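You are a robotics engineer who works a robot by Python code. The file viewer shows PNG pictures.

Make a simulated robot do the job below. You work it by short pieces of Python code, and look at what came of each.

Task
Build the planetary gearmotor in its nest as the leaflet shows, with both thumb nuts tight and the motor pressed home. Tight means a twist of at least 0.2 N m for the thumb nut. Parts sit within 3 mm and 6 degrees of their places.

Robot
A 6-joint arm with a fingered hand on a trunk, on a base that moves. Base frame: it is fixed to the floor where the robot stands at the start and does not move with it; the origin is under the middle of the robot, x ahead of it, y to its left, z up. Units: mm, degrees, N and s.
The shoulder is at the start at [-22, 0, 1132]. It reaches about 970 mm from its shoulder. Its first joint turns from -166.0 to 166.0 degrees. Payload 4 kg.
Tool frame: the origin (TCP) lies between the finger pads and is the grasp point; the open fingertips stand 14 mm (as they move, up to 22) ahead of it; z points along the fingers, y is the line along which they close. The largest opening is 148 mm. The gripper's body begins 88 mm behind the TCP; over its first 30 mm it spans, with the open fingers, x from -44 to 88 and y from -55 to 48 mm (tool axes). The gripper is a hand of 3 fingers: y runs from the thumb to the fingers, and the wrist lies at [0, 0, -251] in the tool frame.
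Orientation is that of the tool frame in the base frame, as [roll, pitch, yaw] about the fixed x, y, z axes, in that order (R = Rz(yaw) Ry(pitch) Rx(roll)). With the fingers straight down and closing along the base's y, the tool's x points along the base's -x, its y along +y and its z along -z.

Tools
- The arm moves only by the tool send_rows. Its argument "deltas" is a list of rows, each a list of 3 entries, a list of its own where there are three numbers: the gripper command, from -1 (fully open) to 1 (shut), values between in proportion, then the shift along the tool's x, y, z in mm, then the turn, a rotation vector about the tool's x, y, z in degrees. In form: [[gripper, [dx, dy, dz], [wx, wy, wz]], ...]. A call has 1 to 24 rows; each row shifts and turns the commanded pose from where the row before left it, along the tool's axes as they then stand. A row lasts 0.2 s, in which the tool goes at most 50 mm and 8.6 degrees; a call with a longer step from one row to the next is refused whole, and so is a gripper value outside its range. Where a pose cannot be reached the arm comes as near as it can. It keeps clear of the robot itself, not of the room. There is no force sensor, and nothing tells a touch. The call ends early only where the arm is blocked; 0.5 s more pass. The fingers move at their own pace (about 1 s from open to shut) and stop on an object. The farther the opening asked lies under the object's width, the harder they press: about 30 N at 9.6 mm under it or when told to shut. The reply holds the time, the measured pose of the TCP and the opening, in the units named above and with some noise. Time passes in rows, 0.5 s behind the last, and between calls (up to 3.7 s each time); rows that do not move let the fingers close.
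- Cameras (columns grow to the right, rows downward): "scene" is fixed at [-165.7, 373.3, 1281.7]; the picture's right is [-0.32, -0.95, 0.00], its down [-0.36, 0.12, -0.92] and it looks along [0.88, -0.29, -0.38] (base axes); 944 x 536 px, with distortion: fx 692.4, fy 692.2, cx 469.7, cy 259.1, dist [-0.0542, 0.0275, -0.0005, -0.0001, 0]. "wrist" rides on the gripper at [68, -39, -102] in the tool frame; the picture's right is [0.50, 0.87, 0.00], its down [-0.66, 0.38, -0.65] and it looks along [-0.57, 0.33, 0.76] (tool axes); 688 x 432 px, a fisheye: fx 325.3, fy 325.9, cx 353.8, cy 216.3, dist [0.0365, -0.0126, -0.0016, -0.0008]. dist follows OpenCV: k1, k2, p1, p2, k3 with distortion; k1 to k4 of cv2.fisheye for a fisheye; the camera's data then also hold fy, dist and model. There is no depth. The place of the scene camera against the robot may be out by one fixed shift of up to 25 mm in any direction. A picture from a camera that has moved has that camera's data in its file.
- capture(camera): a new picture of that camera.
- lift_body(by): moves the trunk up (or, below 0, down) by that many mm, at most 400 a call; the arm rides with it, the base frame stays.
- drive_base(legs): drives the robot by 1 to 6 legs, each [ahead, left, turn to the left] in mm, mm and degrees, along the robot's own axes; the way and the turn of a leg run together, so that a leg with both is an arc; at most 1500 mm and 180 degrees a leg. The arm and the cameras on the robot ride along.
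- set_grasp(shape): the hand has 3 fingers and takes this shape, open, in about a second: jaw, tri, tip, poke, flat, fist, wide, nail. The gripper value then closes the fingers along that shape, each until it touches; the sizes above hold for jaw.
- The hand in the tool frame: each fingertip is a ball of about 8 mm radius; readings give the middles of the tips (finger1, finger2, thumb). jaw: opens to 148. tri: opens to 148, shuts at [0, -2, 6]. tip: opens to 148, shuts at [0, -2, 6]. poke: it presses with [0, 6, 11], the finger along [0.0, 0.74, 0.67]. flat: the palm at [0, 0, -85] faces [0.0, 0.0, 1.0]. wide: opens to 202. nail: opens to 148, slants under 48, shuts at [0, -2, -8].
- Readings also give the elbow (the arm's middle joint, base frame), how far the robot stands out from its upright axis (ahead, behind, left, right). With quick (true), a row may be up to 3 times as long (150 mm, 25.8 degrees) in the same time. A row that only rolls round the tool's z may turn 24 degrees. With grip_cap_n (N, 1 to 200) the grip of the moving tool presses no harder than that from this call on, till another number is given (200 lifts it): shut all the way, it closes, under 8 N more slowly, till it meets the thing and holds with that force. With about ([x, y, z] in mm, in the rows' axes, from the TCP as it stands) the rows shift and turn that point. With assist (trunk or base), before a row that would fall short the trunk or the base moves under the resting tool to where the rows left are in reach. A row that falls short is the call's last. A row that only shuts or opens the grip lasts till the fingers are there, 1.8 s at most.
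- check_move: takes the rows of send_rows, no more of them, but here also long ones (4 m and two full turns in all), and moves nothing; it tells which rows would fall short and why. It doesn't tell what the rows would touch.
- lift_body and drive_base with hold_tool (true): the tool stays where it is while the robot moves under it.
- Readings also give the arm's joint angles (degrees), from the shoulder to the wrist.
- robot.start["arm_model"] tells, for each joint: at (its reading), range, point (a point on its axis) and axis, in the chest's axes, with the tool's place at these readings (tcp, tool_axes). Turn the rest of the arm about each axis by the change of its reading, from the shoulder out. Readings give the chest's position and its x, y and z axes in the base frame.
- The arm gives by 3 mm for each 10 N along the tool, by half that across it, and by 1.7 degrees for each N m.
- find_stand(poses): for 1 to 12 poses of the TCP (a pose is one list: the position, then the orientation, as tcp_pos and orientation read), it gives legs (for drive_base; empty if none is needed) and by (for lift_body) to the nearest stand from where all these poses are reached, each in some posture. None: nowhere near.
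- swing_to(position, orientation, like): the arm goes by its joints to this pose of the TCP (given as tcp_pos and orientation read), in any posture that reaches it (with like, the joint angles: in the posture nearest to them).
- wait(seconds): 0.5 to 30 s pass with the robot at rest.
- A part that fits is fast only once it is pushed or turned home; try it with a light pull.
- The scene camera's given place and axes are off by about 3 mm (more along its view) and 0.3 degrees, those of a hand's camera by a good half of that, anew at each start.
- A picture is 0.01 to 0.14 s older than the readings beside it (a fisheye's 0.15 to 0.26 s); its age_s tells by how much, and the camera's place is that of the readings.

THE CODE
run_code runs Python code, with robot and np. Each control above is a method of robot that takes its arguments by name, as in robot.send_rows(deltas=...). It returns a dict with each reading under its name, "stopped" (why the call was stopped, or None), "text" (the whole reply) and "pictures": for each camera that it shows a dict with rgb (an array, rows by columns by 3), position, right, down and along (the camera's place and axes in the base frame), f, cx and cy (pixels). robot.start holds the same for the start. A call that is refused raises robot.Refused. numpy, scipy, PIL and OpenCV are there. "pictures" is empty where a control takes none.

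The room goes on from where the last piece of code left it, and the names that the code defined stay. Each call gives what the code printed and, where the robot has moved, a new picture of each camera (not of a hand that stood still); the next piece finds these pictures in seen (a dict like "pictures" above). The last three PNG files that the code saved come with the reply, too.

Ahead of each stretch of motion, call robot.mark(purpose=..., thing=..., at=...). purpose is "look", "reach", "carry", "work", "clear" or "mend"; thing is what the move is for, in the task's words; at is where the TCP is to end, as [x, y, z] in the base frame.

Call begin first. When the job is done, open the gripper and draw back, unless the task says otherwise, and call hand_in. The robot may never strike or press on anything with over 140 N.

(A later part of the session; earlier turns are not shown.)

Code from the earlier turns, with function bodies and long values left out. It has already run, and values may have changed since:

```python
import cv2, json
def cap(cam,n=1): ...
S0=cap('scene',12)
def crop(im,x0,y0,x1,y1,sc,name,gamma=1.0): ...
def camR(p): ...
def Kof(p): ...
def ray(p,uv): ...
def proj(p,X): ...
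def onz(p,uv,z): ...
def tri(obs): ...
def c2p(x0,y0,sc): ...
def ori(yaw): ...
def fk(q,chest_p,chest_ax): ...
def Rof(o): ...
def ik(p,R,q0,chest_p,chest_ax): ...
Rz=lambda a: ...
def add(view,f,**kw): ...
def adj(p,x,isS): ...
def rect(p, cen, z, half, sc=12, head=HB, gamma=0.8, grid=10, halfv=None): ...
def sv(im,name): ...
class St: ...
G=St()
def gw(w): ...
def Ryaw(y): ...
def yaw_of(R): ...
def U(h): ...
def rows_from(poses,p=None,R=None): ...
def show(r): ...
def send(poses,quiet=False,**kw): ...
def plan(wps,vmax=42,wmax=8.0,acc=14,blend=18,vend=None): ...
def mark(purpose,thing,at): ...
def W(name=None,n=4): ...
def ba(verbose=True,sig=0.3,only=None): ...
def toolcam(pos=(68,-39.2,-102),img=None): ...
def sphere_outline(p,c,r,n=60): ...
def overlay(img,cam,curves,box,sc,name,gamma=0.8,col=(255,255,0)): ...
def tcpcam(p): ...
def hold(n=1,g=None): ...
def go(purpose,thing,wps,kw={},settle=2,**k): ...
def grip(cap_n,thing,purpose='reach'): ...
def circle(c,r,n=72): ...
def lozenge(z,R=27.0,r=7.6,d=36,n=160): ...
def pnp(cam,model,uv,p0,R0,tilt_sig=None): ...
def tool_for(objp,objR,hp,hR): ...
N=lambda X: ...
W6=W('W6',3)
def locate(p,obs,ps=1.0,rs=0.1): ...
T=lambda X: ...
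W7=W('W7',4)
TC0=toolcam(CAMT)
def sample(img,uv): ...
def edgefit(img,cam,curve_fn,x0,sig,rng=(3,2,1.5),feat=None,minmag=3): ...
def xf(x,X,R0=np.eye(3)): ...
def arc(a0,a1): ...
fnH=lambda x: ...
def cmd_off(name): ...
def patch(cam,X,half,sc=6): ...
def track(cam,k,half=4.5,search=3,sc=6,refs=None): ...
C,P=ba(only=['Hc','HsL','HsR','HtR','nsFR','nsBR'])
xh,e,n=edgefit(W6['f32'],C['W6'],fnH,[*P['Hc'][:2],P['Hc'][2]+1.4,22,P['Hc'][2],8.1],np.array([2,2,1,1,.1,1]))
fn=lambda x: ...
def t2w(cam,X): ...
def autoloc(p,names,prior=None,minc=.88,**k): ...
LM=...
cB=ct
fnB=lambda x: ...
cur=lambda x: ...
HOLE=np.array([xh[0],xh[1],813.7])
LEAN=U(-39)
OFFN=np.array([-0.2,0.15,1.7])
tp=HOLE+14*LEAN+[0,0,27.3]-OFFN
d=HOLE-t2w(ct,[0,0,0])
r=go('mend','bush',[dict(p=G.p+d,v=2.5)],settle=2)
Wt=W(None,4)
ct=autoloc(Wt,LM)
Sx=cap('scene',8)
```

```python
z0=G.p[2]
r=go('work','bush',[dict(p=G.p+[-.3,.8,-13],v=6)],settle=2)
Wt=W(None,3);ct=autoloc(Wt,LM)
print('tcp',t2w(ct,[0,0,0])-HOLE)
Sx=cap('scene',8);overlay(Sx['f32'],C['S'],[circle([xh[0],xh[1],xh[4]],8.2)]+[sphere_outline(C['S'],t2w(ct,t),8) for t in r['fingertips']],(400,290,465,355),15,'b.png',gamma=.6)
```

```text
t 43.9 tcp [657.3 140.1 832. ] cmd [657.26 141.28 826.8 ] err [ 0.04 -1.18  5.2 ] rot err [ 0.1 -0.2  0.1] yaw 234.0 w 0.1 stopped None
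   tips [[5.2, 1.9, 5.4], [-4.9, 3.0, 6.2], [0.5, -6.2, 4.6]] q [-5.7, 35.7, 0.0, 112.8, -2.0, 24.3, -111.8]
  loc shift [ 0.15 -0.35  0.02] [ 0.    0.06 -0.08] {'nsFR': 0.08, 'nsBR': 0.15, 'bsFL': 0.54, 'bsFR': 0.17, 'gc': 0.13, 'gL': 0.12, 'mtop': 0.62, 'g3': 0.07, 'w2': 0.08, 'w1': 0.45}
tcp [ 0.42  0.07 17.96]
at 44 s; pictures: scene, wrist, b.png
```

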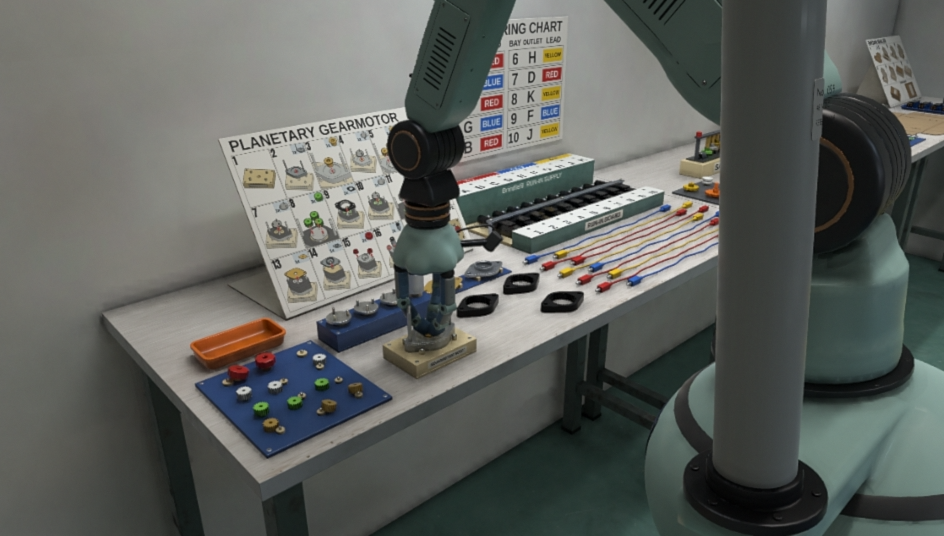

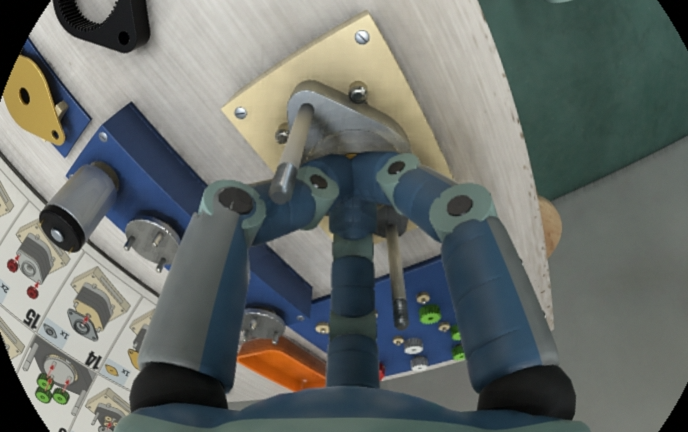

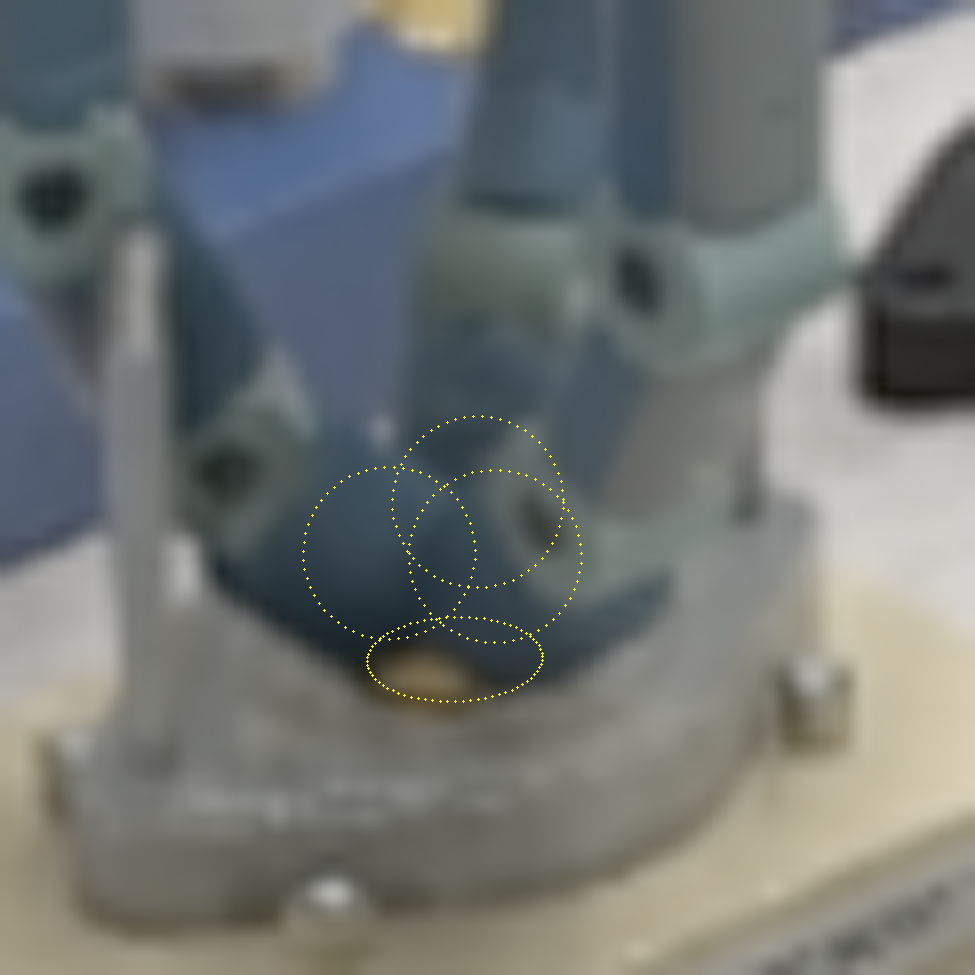

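```python
def finger_pt(uv,which,t=8.3):
    # which: 'T' thumb (tool angle -90), 'F' finger1 (30); cap lies t mm toward the camera
    a=np.radians(-90 if which=='T' else 30); e=np.array([np.cos(a),np.sin(a),0]); n=np.array([-e[1],e[0],0])
    if n@TC0['position']<0: n=-n
    d=ray(TC0,uv)[0]; s=(t-n@TC0['position'])/(n@d); X=TC0['position']+s*d
    return np.array([X@e,X[2]])
f7=c2p(200,20,5);f8=c2p(400,0,5);f3=c2p(0,0,5);f3a=c2p(200,40,5)
for lab,wh,dip,pip in [('148','T',(149.5,112),(133,184)),('148','F',(556,112),(577,184)),('81','T',f3(1087,704),f3(664,908)),('81','F',f3a(1523,442),(565.5,184)),
    ('35','T',f7(340,702),(177,185)),('35','F',f8(246,734),f8(594,943)),('16','T',c2p(270,110,7)(212,447),(211,192)),('16','F',c2p(270,110,7)(1068,336),(492,194)),
    ('0','F',c2p(260,90,6)(827,465),(461.5,205)),('nail38','T',(234,145),(149,181))]:
    a,b=finger_pt(dip,wh),finger_pt(pip,wh); print(lab,wh,'DIP',a,'PIP',b,'L2',round(np.linalg.norm(a-b),1))
cam7=C['W7']
for i in '123':
    c=np.mean([P[f'c{i}{j}'] for j in 'abc'],0)
    fnC=lambda x:[(circle(x[:3],x[3]),np.ones(72))]
    x,e,n=edgefit(W7['f32'],cam7,fnC,[c[0],c[1],c[2]-9,18.3],np.array([.3,.3,2,.3])); print(i,c,x,e,n)
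A=[]
for i in '123':
    c=np.mean([P[f'c{i}{j}'] for j in 'abc'],0)
    A+= [circle([c[0],c[1],819.3],18.3),circle([c[0],c[1],815.3],18.3)]
overlay(S0['f32'],C['S'],A,(320,283,410,330),18,'a.png',gamma=.7)
overlay(W6['f32'],C['W6'],A,(180,260,300,370),12,'b.png',gamma=.7)
```

```text
148 T DIP [ 79.02 -15.  ] PIP [ 66.48 -45.95] L2 33.4
148 F DIP [ 78.53 -14.61] PIP [ 67.06 -46.33] L2 33.7
81 T DIP [ 54.38 -14.45] PIP [ 67.1  -45.18] L2 33.3
81 F DIP [ 60.72 -11.18] PIP [ 64.57 -44.74] L2 33.8
35 T DIP [ 36.88 -12.98] PIP [ 56.62 -40.04] L2 33.5
35 F DIP [41.49 -7.77] PIP [ 53.45 -39.38] L2 33.8
16 T DIP [ 25.33 -12.41] PIP [ 47.8  -37.39] L2 33.6
16 F DIP [31.66 -7.26] PIP [ 46.54 -37.46] L2 33.7
0 F DIP [22.37 -6.2 ] PIP [ 37.91 -36.77] L2 34.3
nail38 T DIP [ 48.86 -12.95] PIP [ 63.5  -42.78] L2 33.2
1 [737.85 257.52 828.64] [737.84 257.65 819.67  18.32] 0.23 69
2 [758.53 213.35 827.62] [758.53 213.43 818.52  18.51] 0.29 68
3 [778.49 169.24 827.72] [778.41 169.18 818.57  18.56] 0.17 70
at 44 s; pictures: a.png, b.png
```

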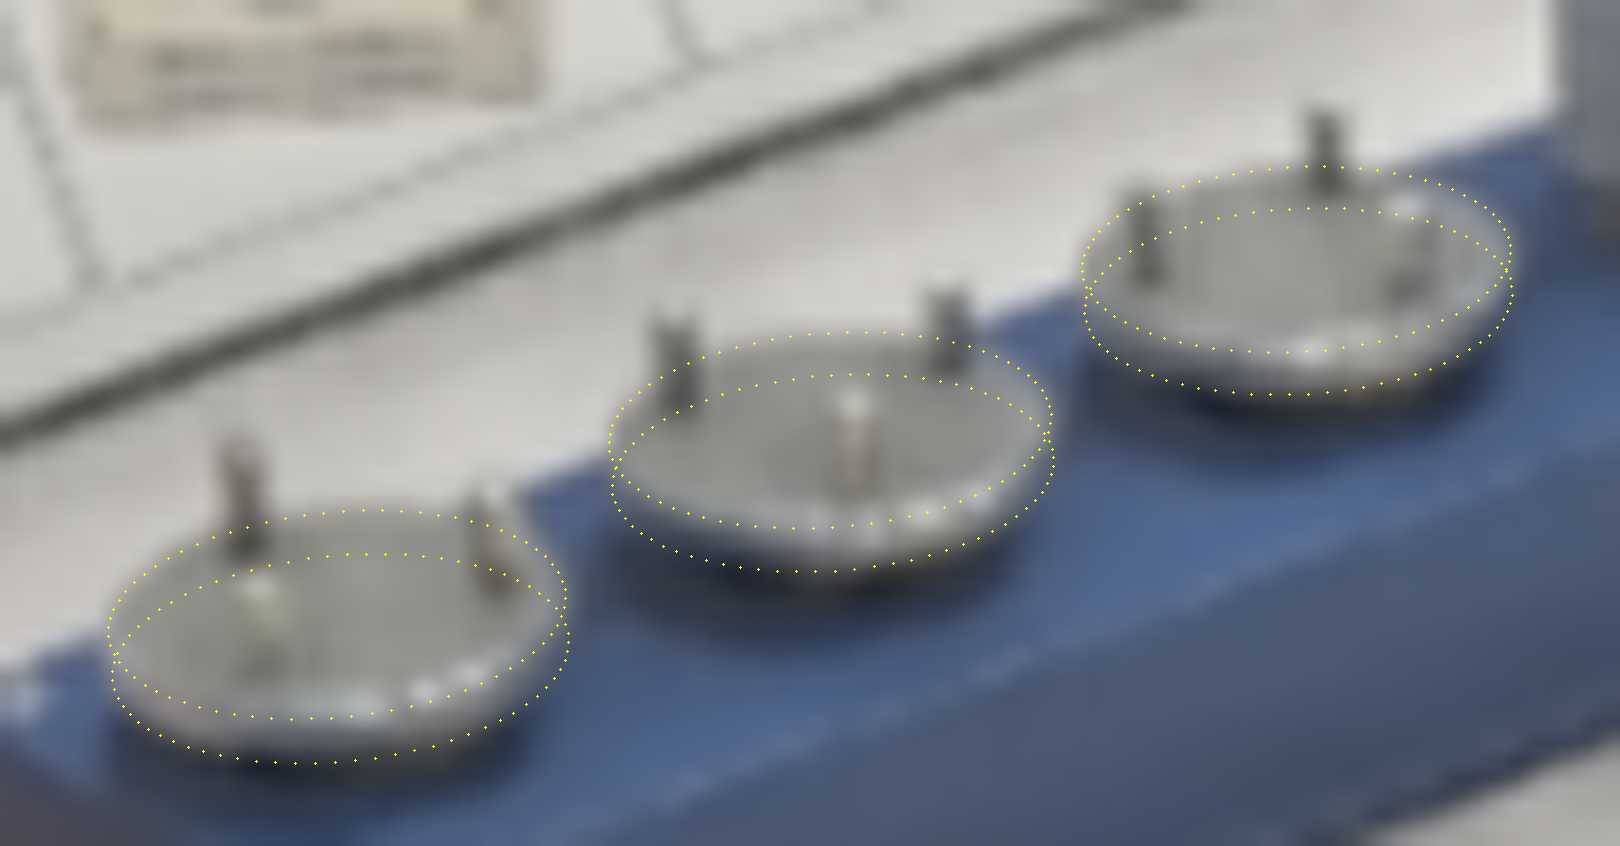

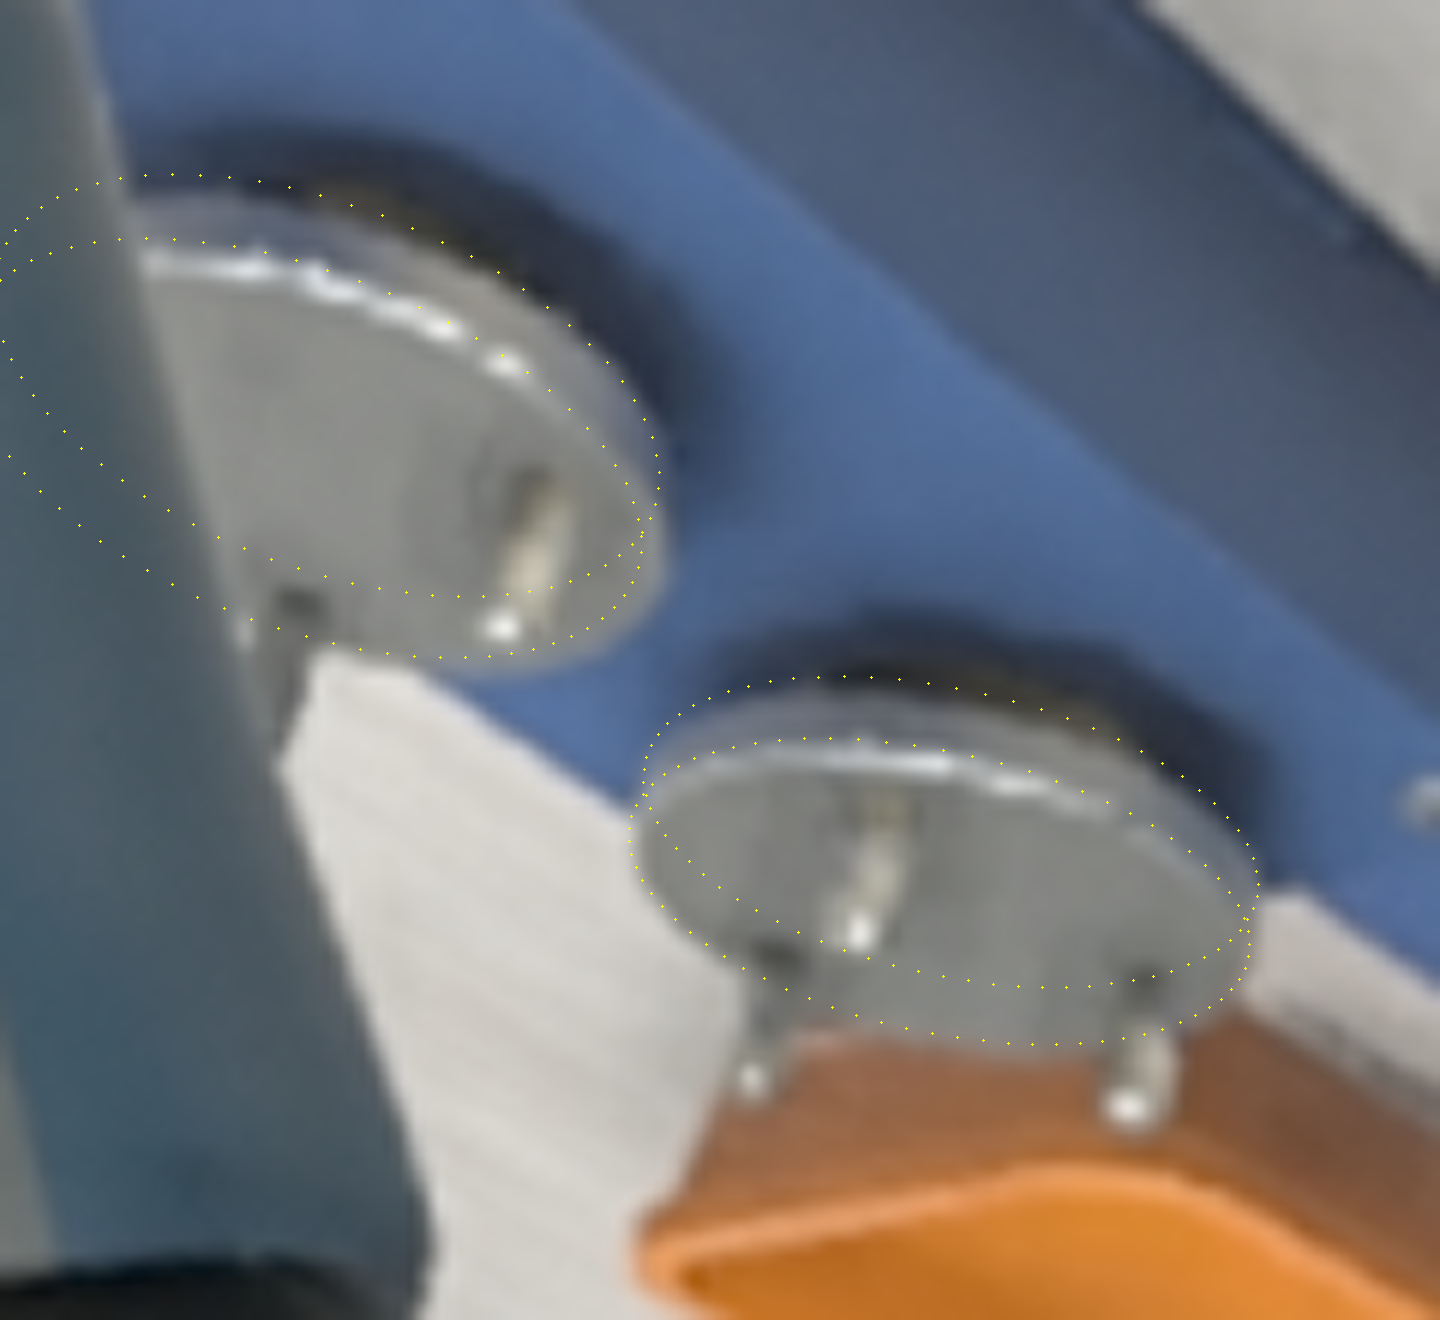

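```python
C1=np.array([737.85,257.6,819.7]); C2=np.array([758.5,213.4,818.55]); C3=np.array([778.45,169.2,818.55])
OFFM=np.array([0.4,0.1,1.4])
ps=plan([dict(p=G.p+[0,0,14],v=20,b=0.1),dict(p=G.p+[0,0,72],w=46,v=35,b=12),dict(p=[700,200,900],yaw=200,b=30),dict(p=C1+[0,0,40]-OFFM,yaw=164)])
mark('reach','output carrier',ps[-1][0]); r=send(ps+[ps[-1]]*2)
W11=W('W11',4);ct=autoloc(W11,LM)
print('tcp',t2w(ct,[0,0,0])-C1)
overlay(W11['f32'],ct,[circle(C1,18.3),circle(C2,18.3)],(200,60,520,300),5,'a.png')
crop(W11['f32'][::-1,::-1],688-560,0,688-140,200,4,'b.png',1.1)
```

```text
t 47.1 tcp [737.1 255.9 858.7] cmd [737.45 257.5  858.3 ] err [-0.35 -1.6   0.4 ] rot err [0.  0.  0.3] yaw 164.0 w 45.4 stopped None
   tips [[26.3, 16.4, 5.1], [-26.7, 15.0, 6.4], [0.2, -31.0, 6.1]] q [-11.5, 45.6, 0.0, 82.6, -1.9, 44.8, -36.6]
  loc shift [ 0.08 -0.38 -1.3 ] [-0.01 -0.04 -0.12] {'bsFL': 0.2, 'w3': 0.24, 'w1': 0.19}
tcp [ 0.89  0.29 39.18]
at 47 s; pictures: scene, wrist, a.png, b.png
```

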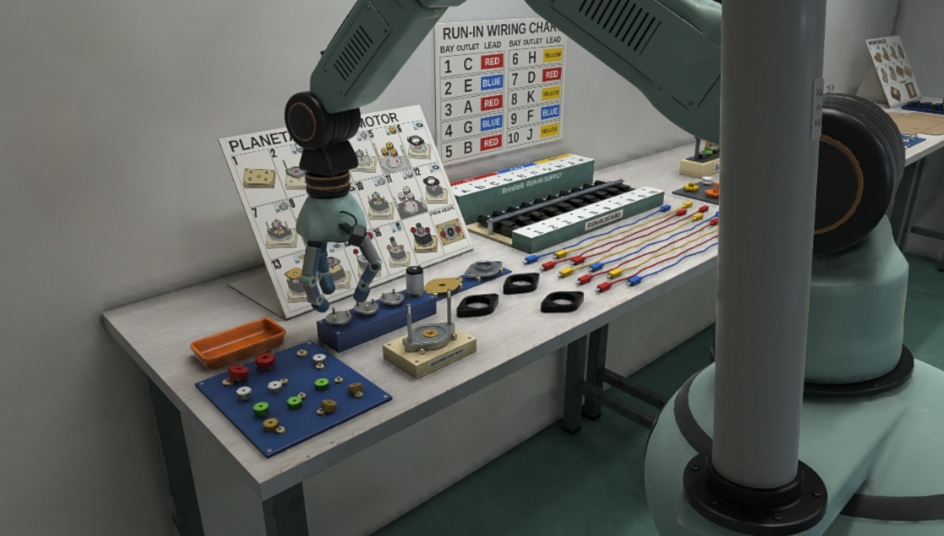

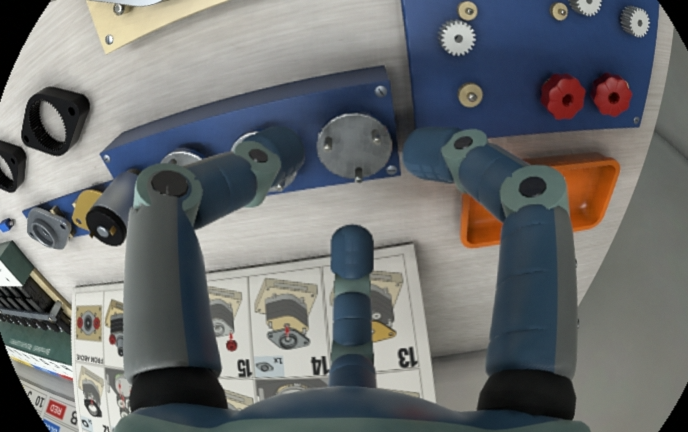

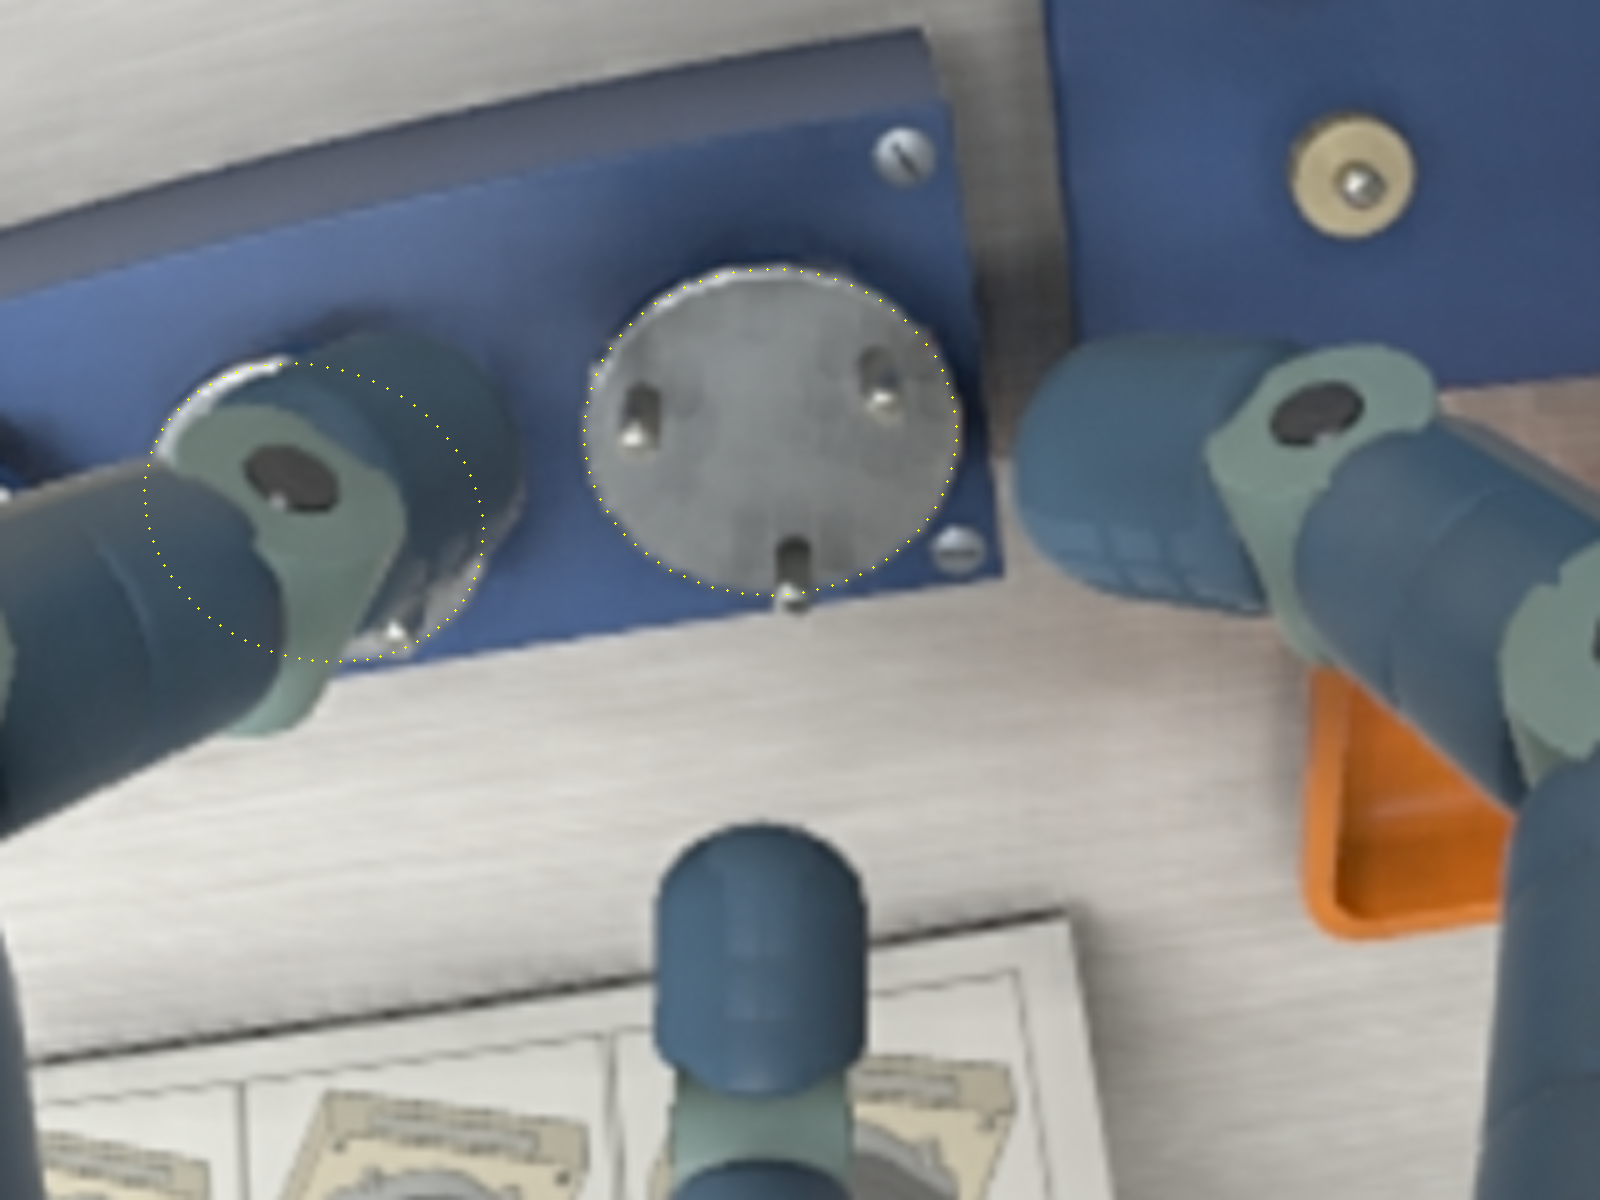

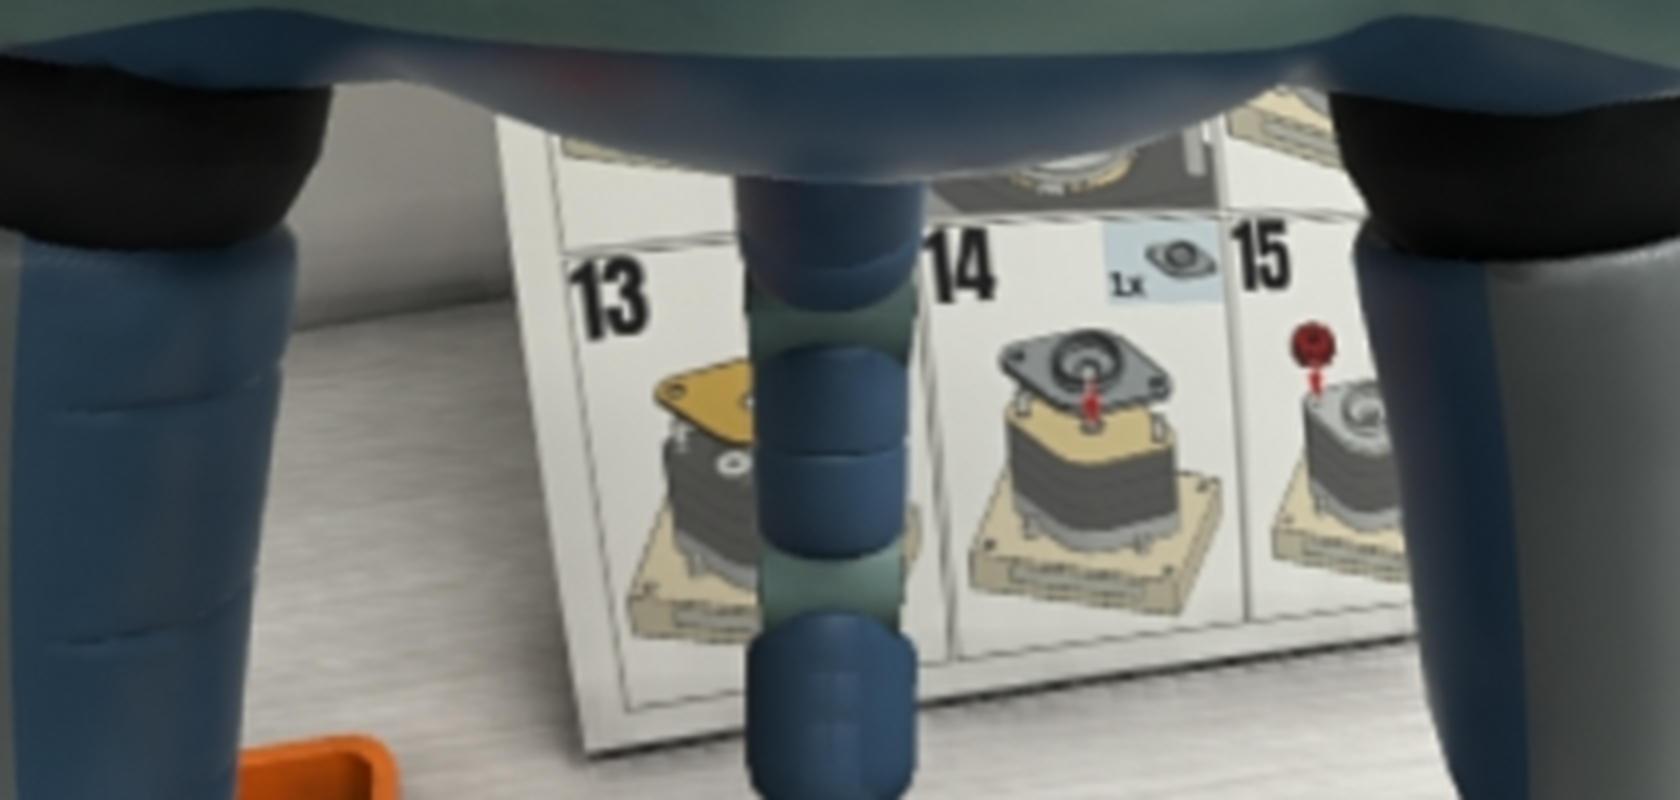

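```python
la=c2p(210,95,5)
src=np.array([la(44,217),la(1050,46),la(1316,772),la(384,1118)],np.float32)
und=cv2.undistortPoints(src.reshape(-1,1,2),Kof(S0),S0['dist'],P=Kof(S0)).reshape(-1,2)
Wd,Hd=2400,1600
Hm=cv2.getPerspectiveTransform(np.array([[0,0],[Wd,0],[Wd,Hd],[0,Hd]],np.float32),und)
jj,ii=np.meshgrid(np.arange(Wd),np.arange(Hd)); q=cv2.perspectiveTransform(np.stack([jj,ii],-1).astype(np.float32).reshape(-1,1,2),Hm).reshape(-1,2)
xn=(q[:,0]-S0['cx'])/S0['f'];yn=(q[:,1]-S0['cy'])/S0['fy'];r2=xn*xn+yn*yn;k=S0['dist'];fct=1+k[0]*r2+k[1]*r2*r2
mx=(S0['cx']+S0['f']*xn*fct).reshape(Hd,Wd).astype(np.float32);my=(S0['cy']+S0['fy']*yn*fct).reshape(Hd,Wd).astype(np.float32)
sh=S0['f32']+0.9*(S0['f32']-cv2.GaussianBlur(S0['f32'],(0,0),1.0))
L=np.clip(cv2.remap(sh,mx,my,cv2.INTER_LANCZOS4),0,255).astype(np.uint8)
sv(L[130:1100,760:2400],'a.png'); sv(L[600:1100,0:1300],'b.png')
crop(W7['f32'][::-1,::-1],688-140,0,688,300,5,'c.png',1.1)
```

```text
at 47 s; pictures: a.png, b.png, c.png
```

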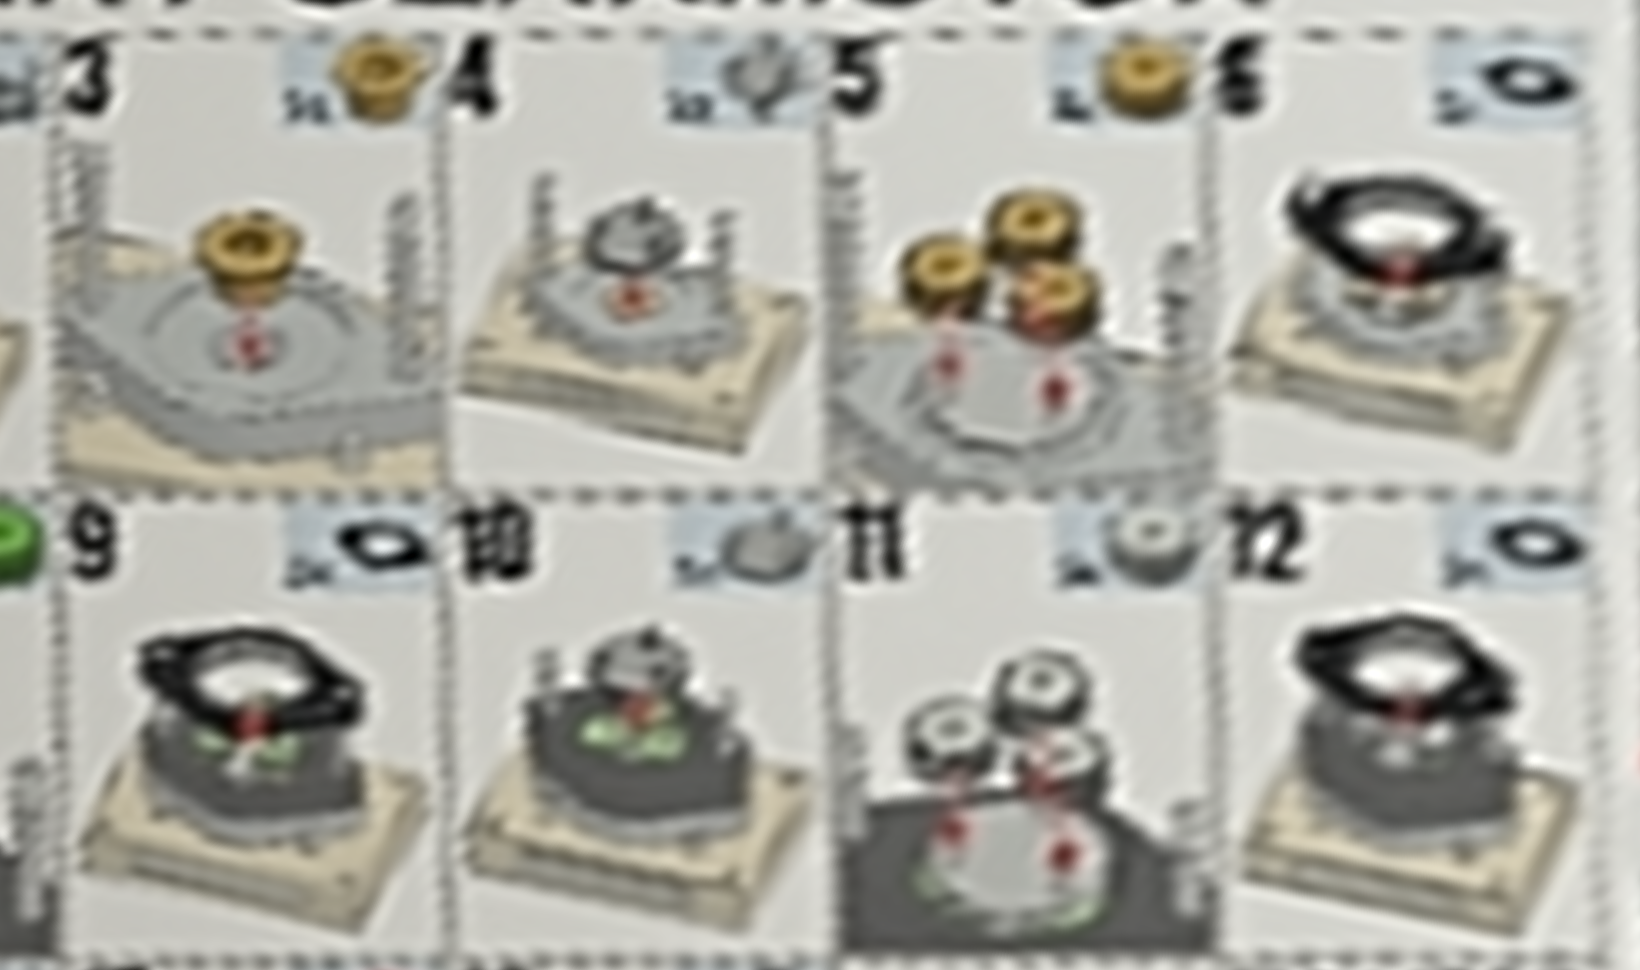

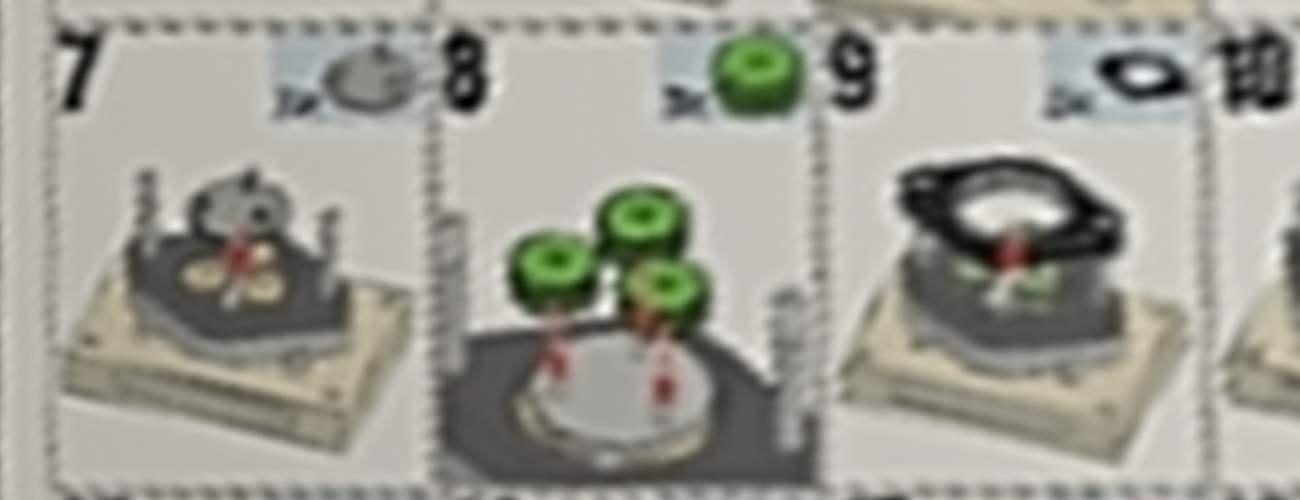

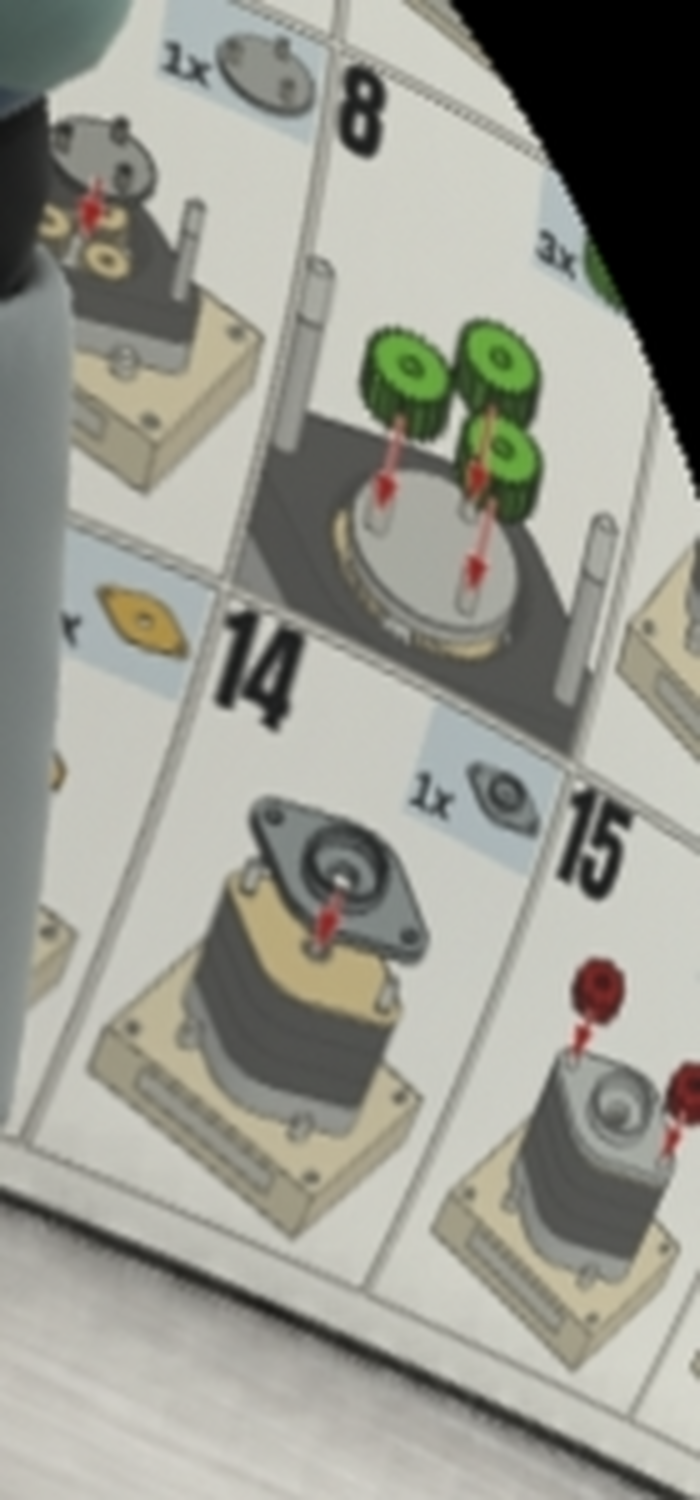

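```python
fnC=lambda x:[(circle(x[:3],18.35),np.ones(72))]
x,e,n=edgefit(W11['f32'],ct,fnC,C1,np.array([1,1,.3])); print(x,e,n)
d=np.array([x[0],x[1],825.2])-t2w(ct,[0,0,0])
r=go('reach','output carrier',[dict(p=G.p+d,v=18)],settle=1)
r=grip(14,'output carrier')
Wt=W(None,3);ct=autoloc(Wt,LM); print('tcp',t2w(ct,[0,0,0])-C1)
x,e,n=edgefit(Wt['f32'],ct,fnC,C1,np.array([1,1,1])); print(x,e,n)
overlay(Wt['f32'],ct,[circle(C1,18.3)],(250,100,460,280),6,'a.png')
```

```text
[737.44 257.73 819.9 ] 0.32 69
t 48.2 tcp [735.2 257.2 825.8] cmd [736.15 257.33 824.62] err [-0.95 -0.13  1.18] rot err [0.  0.  0.3] yaw 164.0 w 45.4 stopped None
   tips [[26.3, 16.4, 5.1], [-26.7, 15.0, 6.4], [0.2, -31.0, 6.1]] q [-11.5, 49.0, 0.0, 82.3, -2.0, 41.7, -36.5]
t 49.3 tcp [735.9 256.1 825.5] cmd [736.15 257.33 824.62] err [-0.25 -1.23  0.88] rot err [0.  0.  0.3] yaw 164.0 w 30.5 stopped None
   tips [[19.6, 12.2, 5.9], [-21.9, 11.7, 6.3], [0.4, -22.4, 6.2]] q [-11.5, 49.0, 0.0, 82.4, -2.1, 41.7, -36.5]
  loc shift [-1.59  0.43  0.05] [ 0.02  0.05 -0.13] {'bsFL': 0.17, 'w2': 0.11, 'w3': 0.1}
tcp [-0.72  0.08  6.36]
[738.06 258.41 819.73] 0.42 61
at 49 s; pictures: scene, wrist, a.png
```

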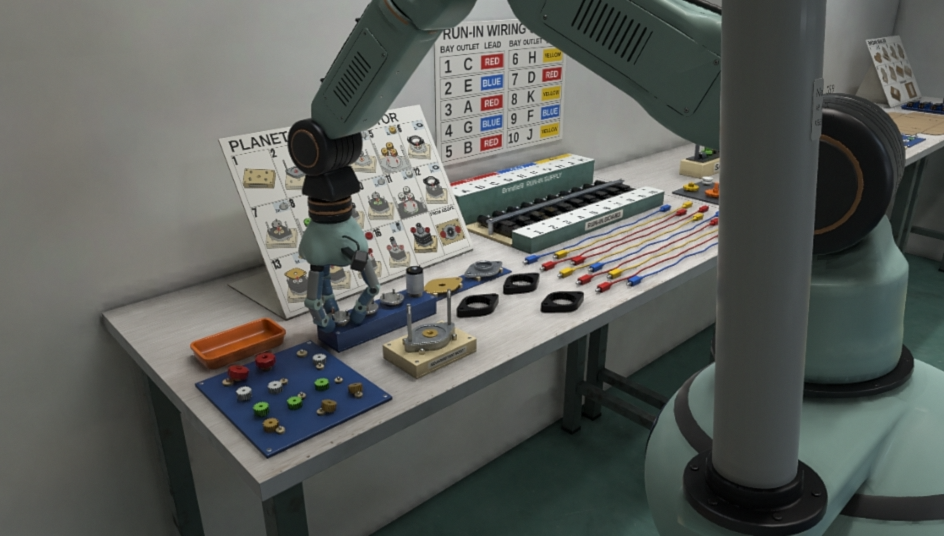

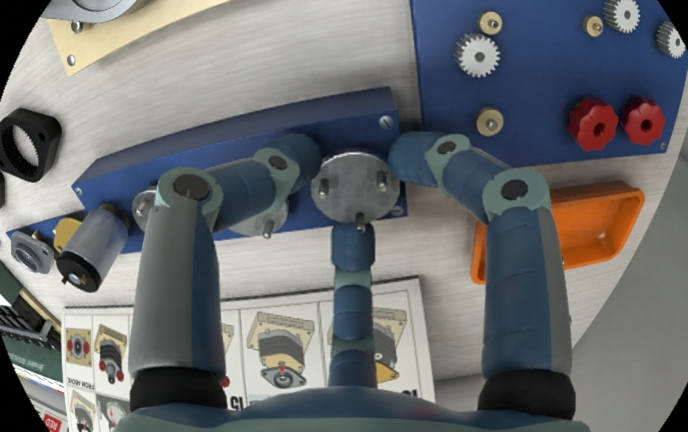

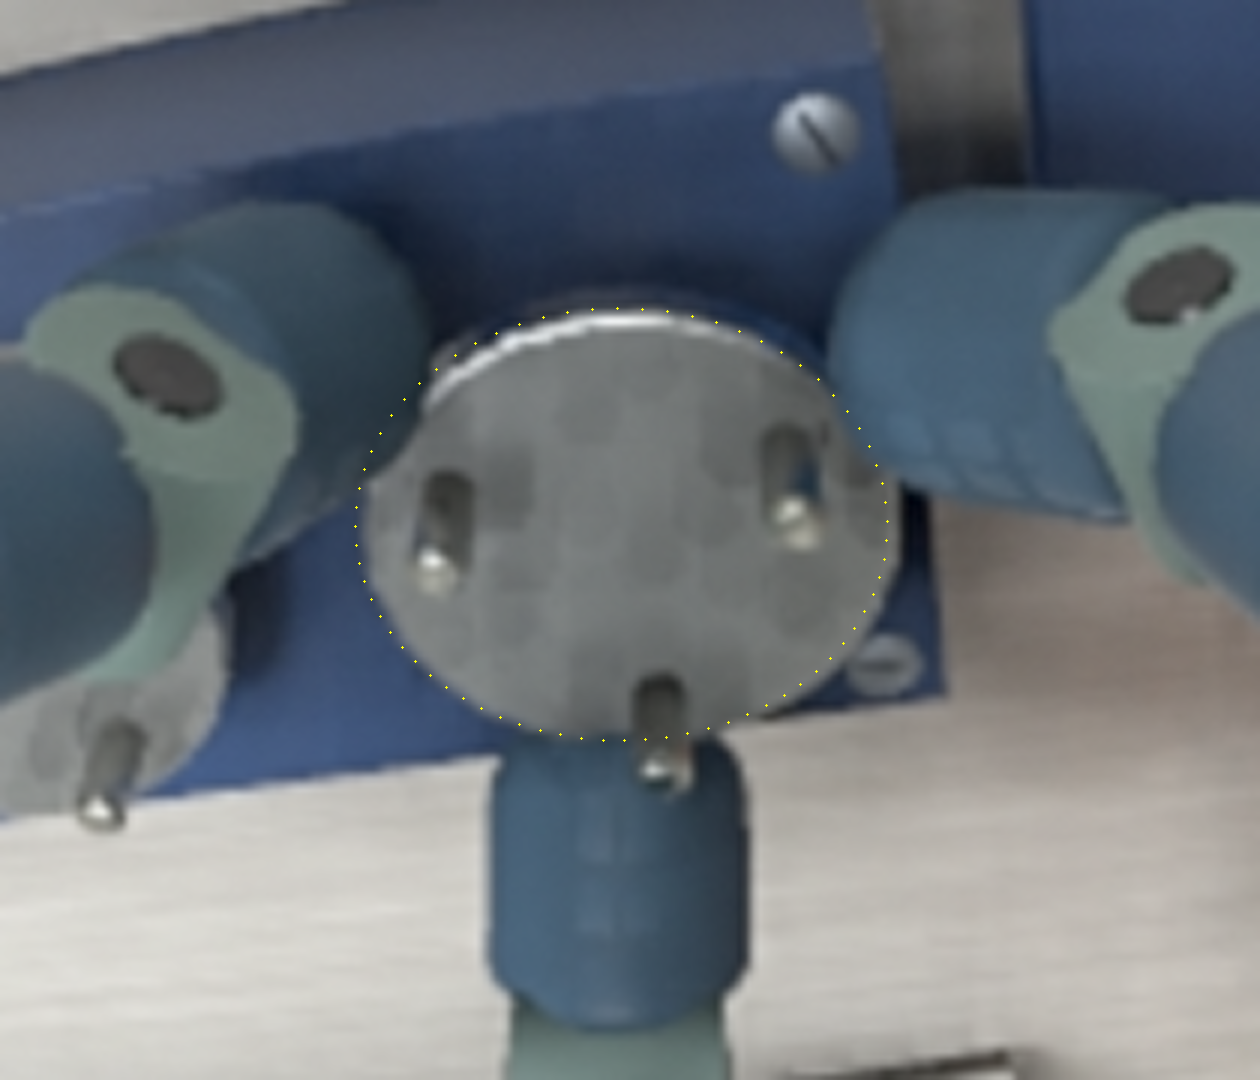

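```python
r=go('carry','output carrier',[dict(p=G.p+[0,0,12],v=8),dict(p=G.p+[0,0,52],v=22)],settle=1)
Wt=W(None,3);ct=autoloc(Wt,LM); print('tcp',t2w(ct,[0,0,0])-C1)
fnCt=lambda x:[(xf(x,circle((0,0,0),18.35)),1-arc(10,50)-arc(250,290))]
x,e,n=edgefit(Wt['f32'],TC0,fnCt,[-.7,.7,6.3,0,0,0],np.array([1,1,1,2,2,.01])); print(x,e,n); xc=x
overlay(Wt['f32'],TC0,[c for c,m in fnCt(x)],(250,100,460,280),5,'a.png')
Sx=cap('scene',8);overlay(Sx['f32'],C['S'],[t2w(ct,xf(x,circle((0,0,0),18.35)))]+[t2w(ct,xf(x,circle((0,0,z),4,16))) for z in (10,20,30)],(305,250,385,335),14,'b.png',gamma=.7)
```

```text
t 50.8 tcp [735.1 255.6 877.8] cmd [736.15 257.33 876.62] err [-1.05 -1.73  1.18] rot err [0.  0.  0.3] yaw 164.0 w 31.0 stopped None
   tips [[19.6, 12.2, 5.9], [-22.1, 12.1, 4.3], [0.4, -22.4, 6.2]] q [-11.7, 43.5, 0.0, 83.2, -1.9, 46.2, -36.6]
  loc shift [-1.98  0.94 -1.1 ] [ 0.03  0.03 -0.07] {'bsFL': 0.13, 'w3': 0.17, 'w1': 0.13}
tcp [-1.51  0.24 57.32]
[-1.05  1.39  5.63 -0.01  0.61  0.  ] 0.24 50
at 51 s; pictures: scene, wrist, a.png, b.png
```

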